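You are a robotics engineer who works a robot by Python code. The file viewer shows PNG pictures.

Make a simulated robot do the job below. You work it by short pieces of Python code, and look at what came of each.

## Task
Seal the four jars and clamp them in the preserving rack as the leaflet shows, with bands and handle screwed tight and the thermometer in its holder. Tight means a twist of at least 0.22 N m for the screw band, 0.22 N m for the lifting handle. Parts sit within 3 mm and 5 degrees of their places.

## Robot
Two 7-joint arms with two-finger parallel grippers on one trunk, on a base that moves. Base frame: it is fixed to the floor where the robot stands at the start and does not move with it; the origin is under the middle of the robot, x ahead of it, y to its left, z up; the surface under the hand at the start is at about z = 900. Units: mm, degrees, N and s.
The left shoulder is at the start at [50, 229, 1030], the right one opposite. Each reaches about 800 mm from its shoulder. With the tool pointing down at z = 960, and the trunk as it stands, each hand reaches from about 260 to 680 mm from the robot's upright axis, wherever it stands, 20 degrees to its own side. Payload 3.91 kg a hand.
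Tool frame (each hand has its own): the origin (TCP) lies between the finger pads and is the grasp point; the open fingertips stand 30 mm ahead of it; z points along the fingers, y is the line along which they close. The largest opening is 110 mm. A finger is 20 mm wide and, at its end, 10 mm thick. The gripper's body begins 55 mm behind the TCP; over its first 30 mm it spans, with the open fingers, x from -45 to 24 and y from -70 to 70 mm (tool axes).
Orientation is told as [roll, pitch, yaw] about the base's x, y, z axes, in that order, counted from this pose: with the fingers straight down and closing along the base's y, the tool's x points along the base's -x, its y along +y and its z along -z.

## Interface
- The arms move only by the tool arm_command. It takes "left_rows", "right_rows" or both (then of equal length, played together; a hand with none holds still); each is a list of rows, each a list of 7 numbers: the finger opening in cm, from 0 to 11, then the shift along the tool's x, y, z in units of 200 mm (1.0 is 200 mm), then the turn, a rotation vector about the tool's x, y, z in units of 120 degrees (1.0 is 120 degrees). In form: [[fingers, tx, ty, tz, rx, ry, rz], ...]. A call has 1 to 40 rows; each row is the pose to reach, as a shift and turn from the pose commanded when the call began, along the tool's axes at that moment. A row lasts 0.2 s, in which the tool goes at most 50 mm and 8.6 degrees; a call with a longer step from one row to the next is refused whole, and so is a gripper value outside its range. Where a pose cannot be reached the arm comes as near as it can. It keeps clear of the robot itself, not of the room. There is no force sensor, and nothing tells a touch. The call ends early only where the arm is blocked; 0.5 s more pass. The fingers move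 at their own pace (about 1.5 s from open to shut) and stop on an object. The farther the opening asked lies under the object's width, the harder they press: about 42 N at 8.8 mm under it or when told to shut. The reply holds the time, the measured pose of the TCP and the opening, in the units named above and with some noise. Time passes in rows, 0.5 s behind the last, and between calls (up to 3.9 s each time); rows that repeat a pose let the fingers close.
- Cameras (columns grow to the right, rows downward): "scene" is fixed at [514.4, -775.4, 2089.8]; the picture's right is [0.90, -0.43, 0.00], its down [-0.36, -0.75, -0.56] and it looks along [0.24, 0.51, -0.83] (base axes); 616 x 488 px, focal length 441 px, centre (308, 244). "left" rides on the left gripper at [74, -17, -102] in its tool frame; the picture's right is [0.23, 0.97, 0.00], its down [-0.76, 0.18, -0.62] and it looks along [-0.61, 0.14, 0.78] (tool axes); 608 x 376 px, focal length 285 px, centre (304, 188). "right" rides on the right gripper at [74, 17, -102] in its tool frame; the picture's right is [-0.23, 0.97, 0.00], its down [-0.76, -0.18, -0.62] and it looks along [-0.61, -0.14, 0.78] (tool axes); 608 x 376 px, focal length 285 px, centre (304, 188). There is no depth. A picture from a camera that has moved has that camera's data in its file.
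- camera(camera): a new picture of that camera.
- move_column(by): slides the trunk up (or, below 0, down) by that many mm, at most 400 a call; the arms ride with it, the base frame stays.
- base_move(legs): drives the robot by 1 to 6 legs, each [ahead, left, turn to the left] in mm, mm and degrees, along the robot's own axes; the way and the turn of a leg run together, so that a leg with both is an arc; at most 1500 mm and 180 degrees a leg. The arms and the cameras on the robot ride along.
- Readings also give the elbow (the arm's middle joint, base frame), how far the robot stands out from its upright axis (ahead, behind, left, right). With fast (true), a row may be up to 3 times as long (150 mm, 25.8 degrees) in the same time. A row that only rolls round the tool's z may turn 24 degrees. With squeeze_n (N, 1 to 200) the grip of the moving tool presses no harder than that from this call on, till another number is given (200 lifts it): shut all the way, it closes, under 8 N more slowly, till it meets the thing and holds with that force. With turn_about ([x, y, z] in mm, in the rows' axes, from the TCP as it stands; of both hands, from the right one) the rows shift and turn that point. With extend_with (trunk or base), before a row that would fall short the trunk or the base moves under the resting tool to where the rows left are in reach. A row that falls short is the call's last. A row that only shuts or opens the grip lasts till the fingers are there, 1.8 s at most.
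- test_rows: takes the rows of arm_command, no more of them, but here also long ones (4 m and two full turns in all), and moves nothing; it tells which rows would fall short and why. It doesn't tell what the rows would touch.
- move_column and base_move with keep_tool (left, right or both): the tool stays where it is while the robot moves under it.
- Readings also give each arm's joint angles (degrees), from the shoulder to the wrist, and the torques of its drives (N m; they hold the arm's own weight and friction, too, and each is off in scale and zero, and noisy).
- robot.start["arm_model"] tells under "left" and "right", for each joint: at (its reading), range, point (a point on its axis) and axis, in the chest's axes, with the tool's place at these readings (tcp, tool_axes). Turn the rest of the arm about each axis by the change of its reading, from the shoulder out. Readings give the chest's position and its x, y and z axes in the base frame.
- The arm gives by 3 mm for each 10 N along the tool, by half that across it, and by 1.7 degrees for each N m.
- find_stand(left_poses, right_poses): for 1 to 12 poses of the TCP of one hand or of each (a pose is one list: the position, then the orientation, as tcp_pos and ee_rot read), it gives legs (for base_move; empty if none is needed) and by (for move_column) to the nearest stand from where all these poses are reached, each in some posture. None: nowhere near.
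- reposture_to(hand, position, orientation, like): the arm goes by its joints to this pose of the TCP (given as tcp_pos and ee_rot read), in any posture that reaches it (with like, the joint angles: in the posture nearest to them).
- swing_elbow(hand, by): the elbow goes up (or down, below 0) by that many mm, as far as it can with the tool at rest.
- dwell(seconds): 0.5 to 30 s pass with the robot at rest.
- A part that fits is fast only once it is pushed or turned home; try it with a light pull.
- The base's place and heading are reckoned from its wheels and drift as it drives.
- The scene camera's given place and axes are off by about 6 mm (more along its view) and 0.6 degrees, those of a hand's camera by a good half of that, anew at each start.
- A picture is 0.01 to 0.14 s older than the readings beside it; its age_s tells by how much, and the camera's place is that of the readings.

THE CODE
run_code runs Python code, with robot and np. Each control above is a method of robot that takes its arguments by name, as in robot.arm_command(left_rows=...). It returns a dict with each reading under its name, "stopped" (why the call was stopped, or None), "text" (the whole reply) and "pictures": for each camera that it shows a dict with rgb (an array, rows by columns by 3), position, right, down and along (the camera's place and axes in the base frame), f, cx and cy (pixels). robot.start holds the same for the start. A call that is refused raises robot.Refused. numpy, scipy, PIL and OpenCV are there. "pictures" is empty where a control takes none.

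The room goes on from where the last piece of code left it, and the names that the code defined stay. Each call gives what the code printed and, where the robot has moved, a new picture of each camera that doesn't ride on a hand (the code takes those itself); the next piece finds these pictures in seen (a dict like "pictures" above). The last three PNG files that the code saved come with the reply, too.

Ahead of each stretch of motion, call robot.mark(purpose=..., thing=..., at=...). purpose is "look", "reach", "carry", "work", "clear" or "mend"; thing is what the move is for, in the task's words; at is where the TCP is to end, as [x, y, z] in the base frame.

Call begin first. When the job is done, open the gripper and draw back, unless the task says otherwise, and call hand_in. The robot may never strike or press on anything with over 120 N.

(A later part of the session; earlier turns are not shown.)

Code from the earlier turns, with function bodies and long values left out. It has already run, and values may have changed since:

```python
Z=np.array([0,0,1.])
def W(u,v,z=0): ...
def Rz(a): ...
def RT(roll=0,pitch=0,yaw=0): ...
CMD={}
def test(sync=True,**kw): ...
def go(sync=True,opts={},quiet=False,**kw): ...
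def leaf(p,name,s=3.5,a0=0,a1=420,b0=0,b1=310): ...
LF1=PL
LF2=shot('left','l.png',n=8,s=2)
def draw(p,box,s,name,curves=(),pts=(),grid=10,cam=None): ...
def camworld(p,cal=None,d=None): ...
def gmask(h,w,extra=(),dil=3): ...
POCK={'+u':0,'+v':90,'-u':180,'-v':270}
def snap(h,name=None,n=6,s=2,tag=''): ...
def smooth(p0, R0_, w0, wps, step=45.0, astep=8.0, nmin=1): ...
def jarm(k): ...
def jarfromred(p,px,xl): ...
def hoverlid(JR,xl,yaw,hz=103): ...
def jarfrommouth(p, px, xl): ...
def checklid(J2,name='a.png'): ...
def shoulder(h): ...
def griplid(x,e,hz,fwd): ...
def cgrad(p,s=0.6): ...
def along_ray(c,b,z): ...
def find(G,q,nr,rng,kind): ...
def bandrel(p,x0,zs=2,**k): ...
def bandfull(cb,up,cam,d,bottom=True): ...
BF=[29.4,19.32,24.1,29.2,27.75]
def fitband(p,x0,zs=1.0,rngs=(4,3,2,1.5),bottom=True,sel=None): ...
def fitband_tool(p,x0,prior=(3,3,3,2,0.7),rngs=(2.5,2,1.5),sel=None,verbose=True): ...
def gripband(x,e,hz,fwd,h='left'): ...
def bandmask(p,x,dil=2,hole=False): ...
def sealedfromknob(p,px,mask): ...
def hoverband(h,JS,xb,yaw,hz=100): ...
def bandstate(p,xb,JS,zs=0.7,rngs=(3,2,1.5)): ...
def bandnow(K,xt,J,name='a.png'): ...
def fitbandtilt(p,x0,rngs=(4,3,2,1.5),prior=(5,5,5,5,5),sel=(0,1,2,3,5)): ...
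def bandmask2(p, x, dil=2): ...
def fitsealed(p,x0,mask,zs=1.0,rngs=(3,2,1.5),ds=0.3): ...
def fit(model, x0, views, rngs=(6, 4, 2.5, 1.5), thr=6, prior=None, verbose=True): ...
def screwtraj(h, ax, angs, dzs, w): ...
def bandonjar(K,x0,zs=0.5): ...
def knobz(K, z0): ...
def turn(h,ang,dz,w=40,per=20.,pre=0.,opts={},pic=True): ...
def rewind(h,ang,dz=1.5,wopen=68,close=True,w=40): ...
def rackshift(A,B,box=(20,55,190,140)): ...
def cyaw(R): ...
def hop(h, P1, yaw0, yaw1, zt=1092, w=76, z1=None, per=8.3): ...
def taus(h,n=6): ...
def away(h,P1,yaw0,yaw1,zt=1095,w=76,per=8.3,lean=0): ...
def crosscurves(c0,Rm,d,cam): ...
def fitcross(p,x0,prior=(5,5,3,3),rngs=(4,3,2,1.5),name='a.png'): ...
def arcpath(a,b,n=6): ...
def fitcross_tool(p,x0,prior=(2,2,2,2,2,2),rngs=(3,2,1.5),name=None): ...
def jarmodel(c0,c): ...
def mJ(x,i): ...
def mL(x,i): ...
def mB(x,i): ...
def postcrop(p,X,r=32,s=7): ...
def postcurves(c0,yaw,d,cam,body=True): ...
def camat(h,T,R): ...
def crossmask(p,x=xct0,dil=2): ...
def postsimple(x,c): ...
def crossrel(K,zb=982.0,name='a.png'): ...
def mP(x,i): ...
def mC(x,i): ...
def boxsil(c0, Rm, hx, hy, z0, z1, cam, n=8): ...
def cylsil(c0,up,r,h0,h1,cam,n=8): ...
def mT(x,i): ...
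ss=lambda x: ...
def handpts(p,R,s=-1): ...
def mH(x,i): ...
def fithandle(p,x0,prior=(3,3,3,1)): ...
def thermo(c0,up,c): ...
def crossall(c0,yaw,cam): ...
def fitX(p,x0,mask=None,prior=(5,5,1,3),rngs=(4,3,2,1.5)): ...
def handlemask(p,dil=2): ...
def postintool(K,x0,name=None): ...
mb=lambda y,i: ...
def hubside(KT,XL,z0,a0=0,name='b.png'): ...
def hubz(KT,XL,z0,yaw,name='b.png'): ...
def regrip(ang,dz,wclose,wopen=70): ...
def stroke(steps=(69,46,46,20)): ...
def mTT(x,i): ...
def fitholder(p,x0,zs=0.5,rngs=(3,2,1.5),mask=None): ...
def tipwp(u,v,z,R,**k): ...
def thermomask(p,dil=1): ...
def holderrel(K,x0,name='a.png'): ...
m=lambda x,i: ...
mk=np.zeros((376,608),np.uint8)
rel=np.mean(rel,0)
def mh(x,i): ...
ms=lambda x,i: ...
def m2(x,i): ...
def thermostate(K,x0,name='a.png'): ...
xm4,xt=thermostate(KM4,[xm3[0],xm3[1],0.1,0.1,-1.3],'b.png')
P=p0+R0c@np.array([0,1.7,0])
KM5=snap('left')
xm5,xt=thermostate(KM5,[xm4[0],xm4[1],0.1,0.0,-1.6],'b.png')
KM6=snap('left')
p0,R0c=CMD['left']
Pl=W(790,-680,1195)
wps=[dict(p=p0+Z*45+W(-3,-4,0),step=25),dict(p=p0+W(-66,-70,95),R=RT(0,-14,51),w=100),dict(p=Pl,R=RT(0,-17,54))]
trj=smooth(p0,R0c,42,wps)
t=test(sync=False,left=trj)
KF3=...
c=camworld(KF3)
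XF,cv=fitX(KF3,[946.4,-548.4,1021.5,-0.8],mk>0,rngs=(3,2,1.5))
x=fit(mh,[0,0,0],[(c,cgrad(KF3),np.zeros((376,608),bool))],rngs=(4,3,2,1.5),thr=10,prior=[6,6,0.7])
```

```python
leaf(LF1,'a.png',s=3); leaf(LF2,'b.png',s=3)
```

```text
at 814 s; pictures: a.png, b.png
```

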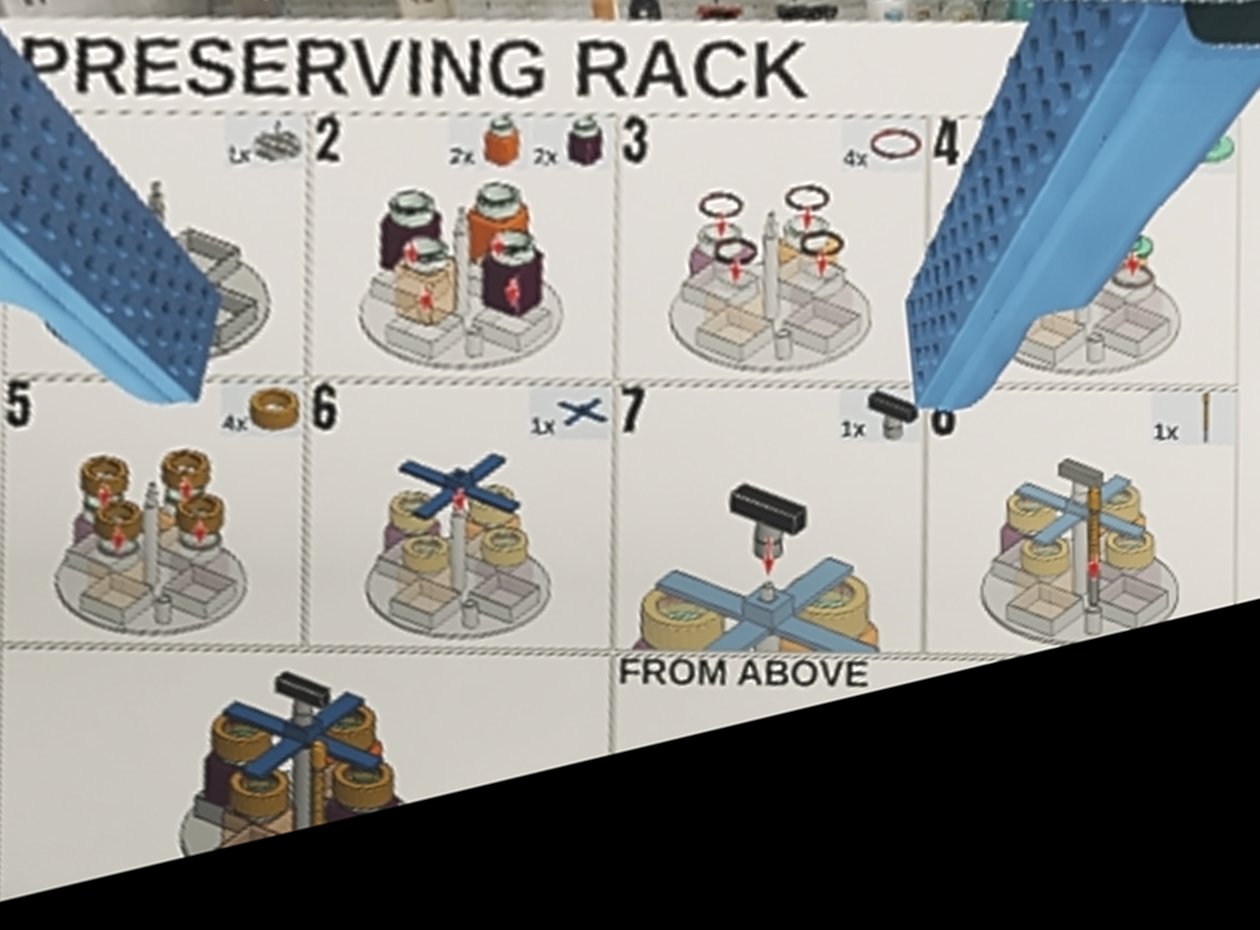

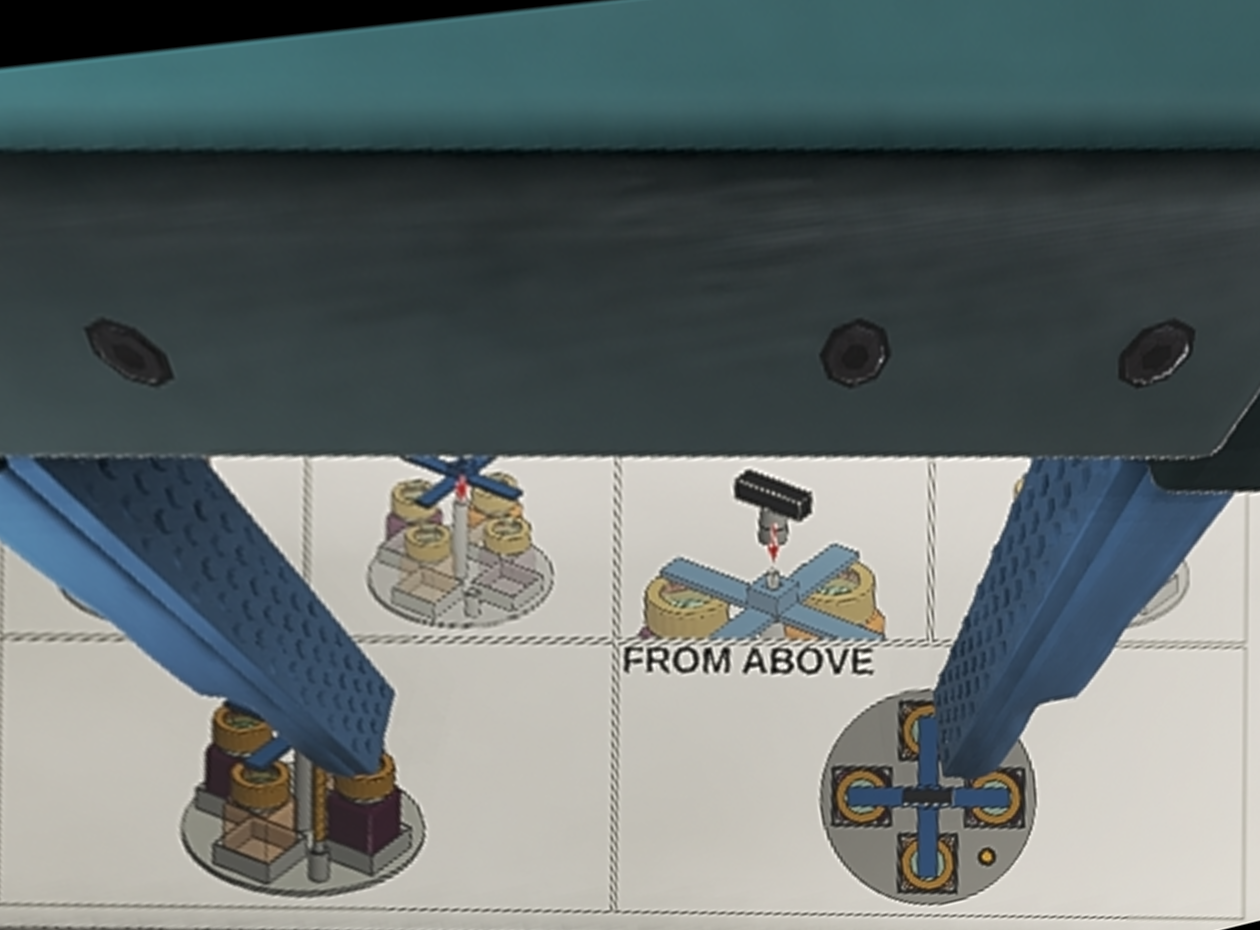

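```python
from PIL import Image
for c in ["scene","left","right"]:
    r = robot.camera(camera=c)
    im = Image.fromarray(np.asarray(r["pictures"][c]["rgb"]).astype(np.uint8))
    im = im.resize((im.width*2, im.height*2), Image.LANCZOS)
    im.save(f"final_{c}.png")
print(r["text"][:1500])
```

```text
taken
at 814 s; pictures: final_scene.png, final_left.png, final_right.png
```

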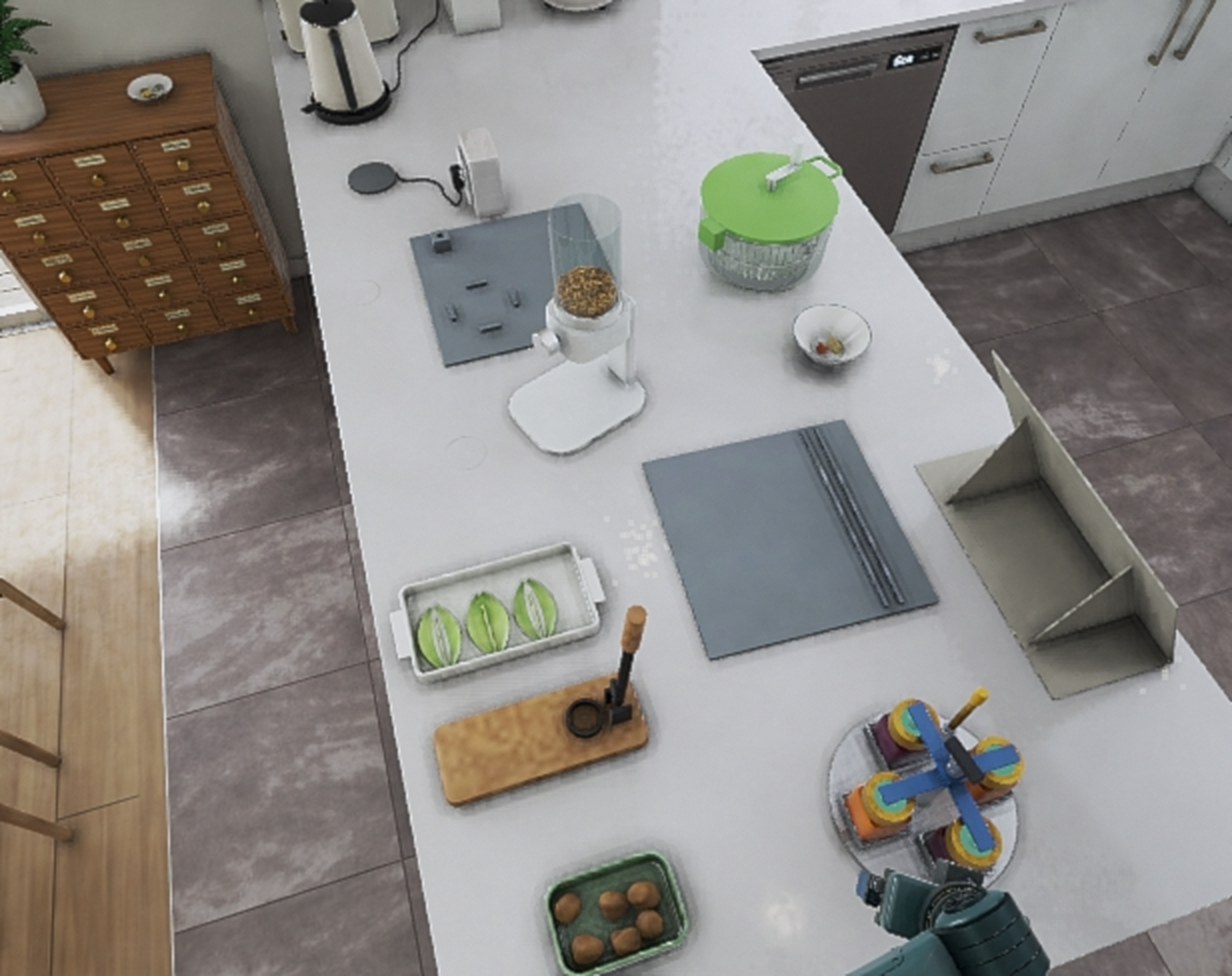

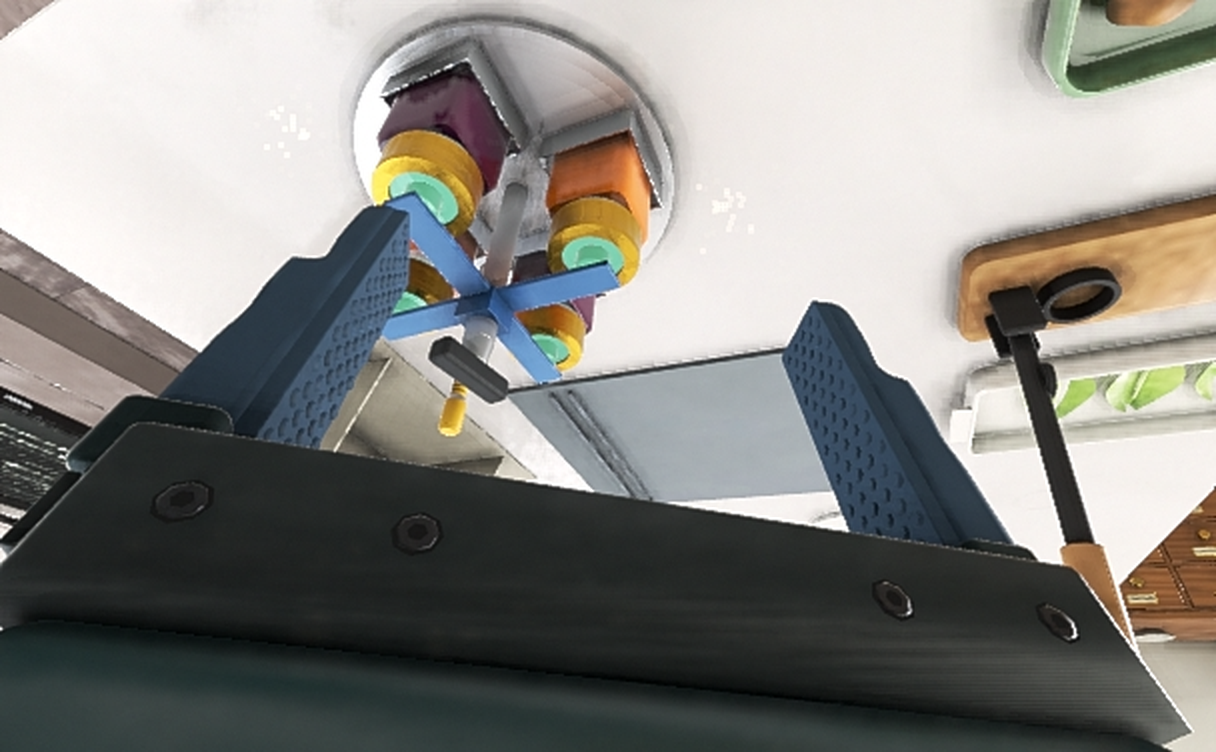

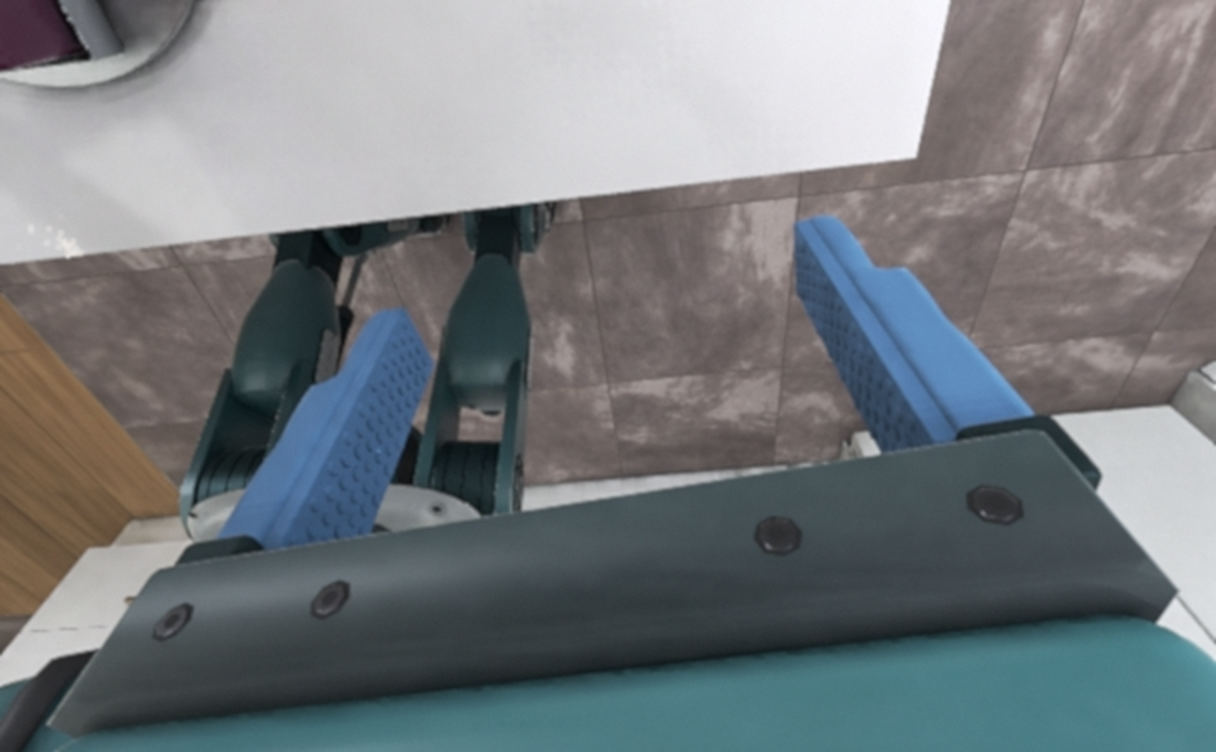

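Request:
hand_in()

```text
Handed in.
```

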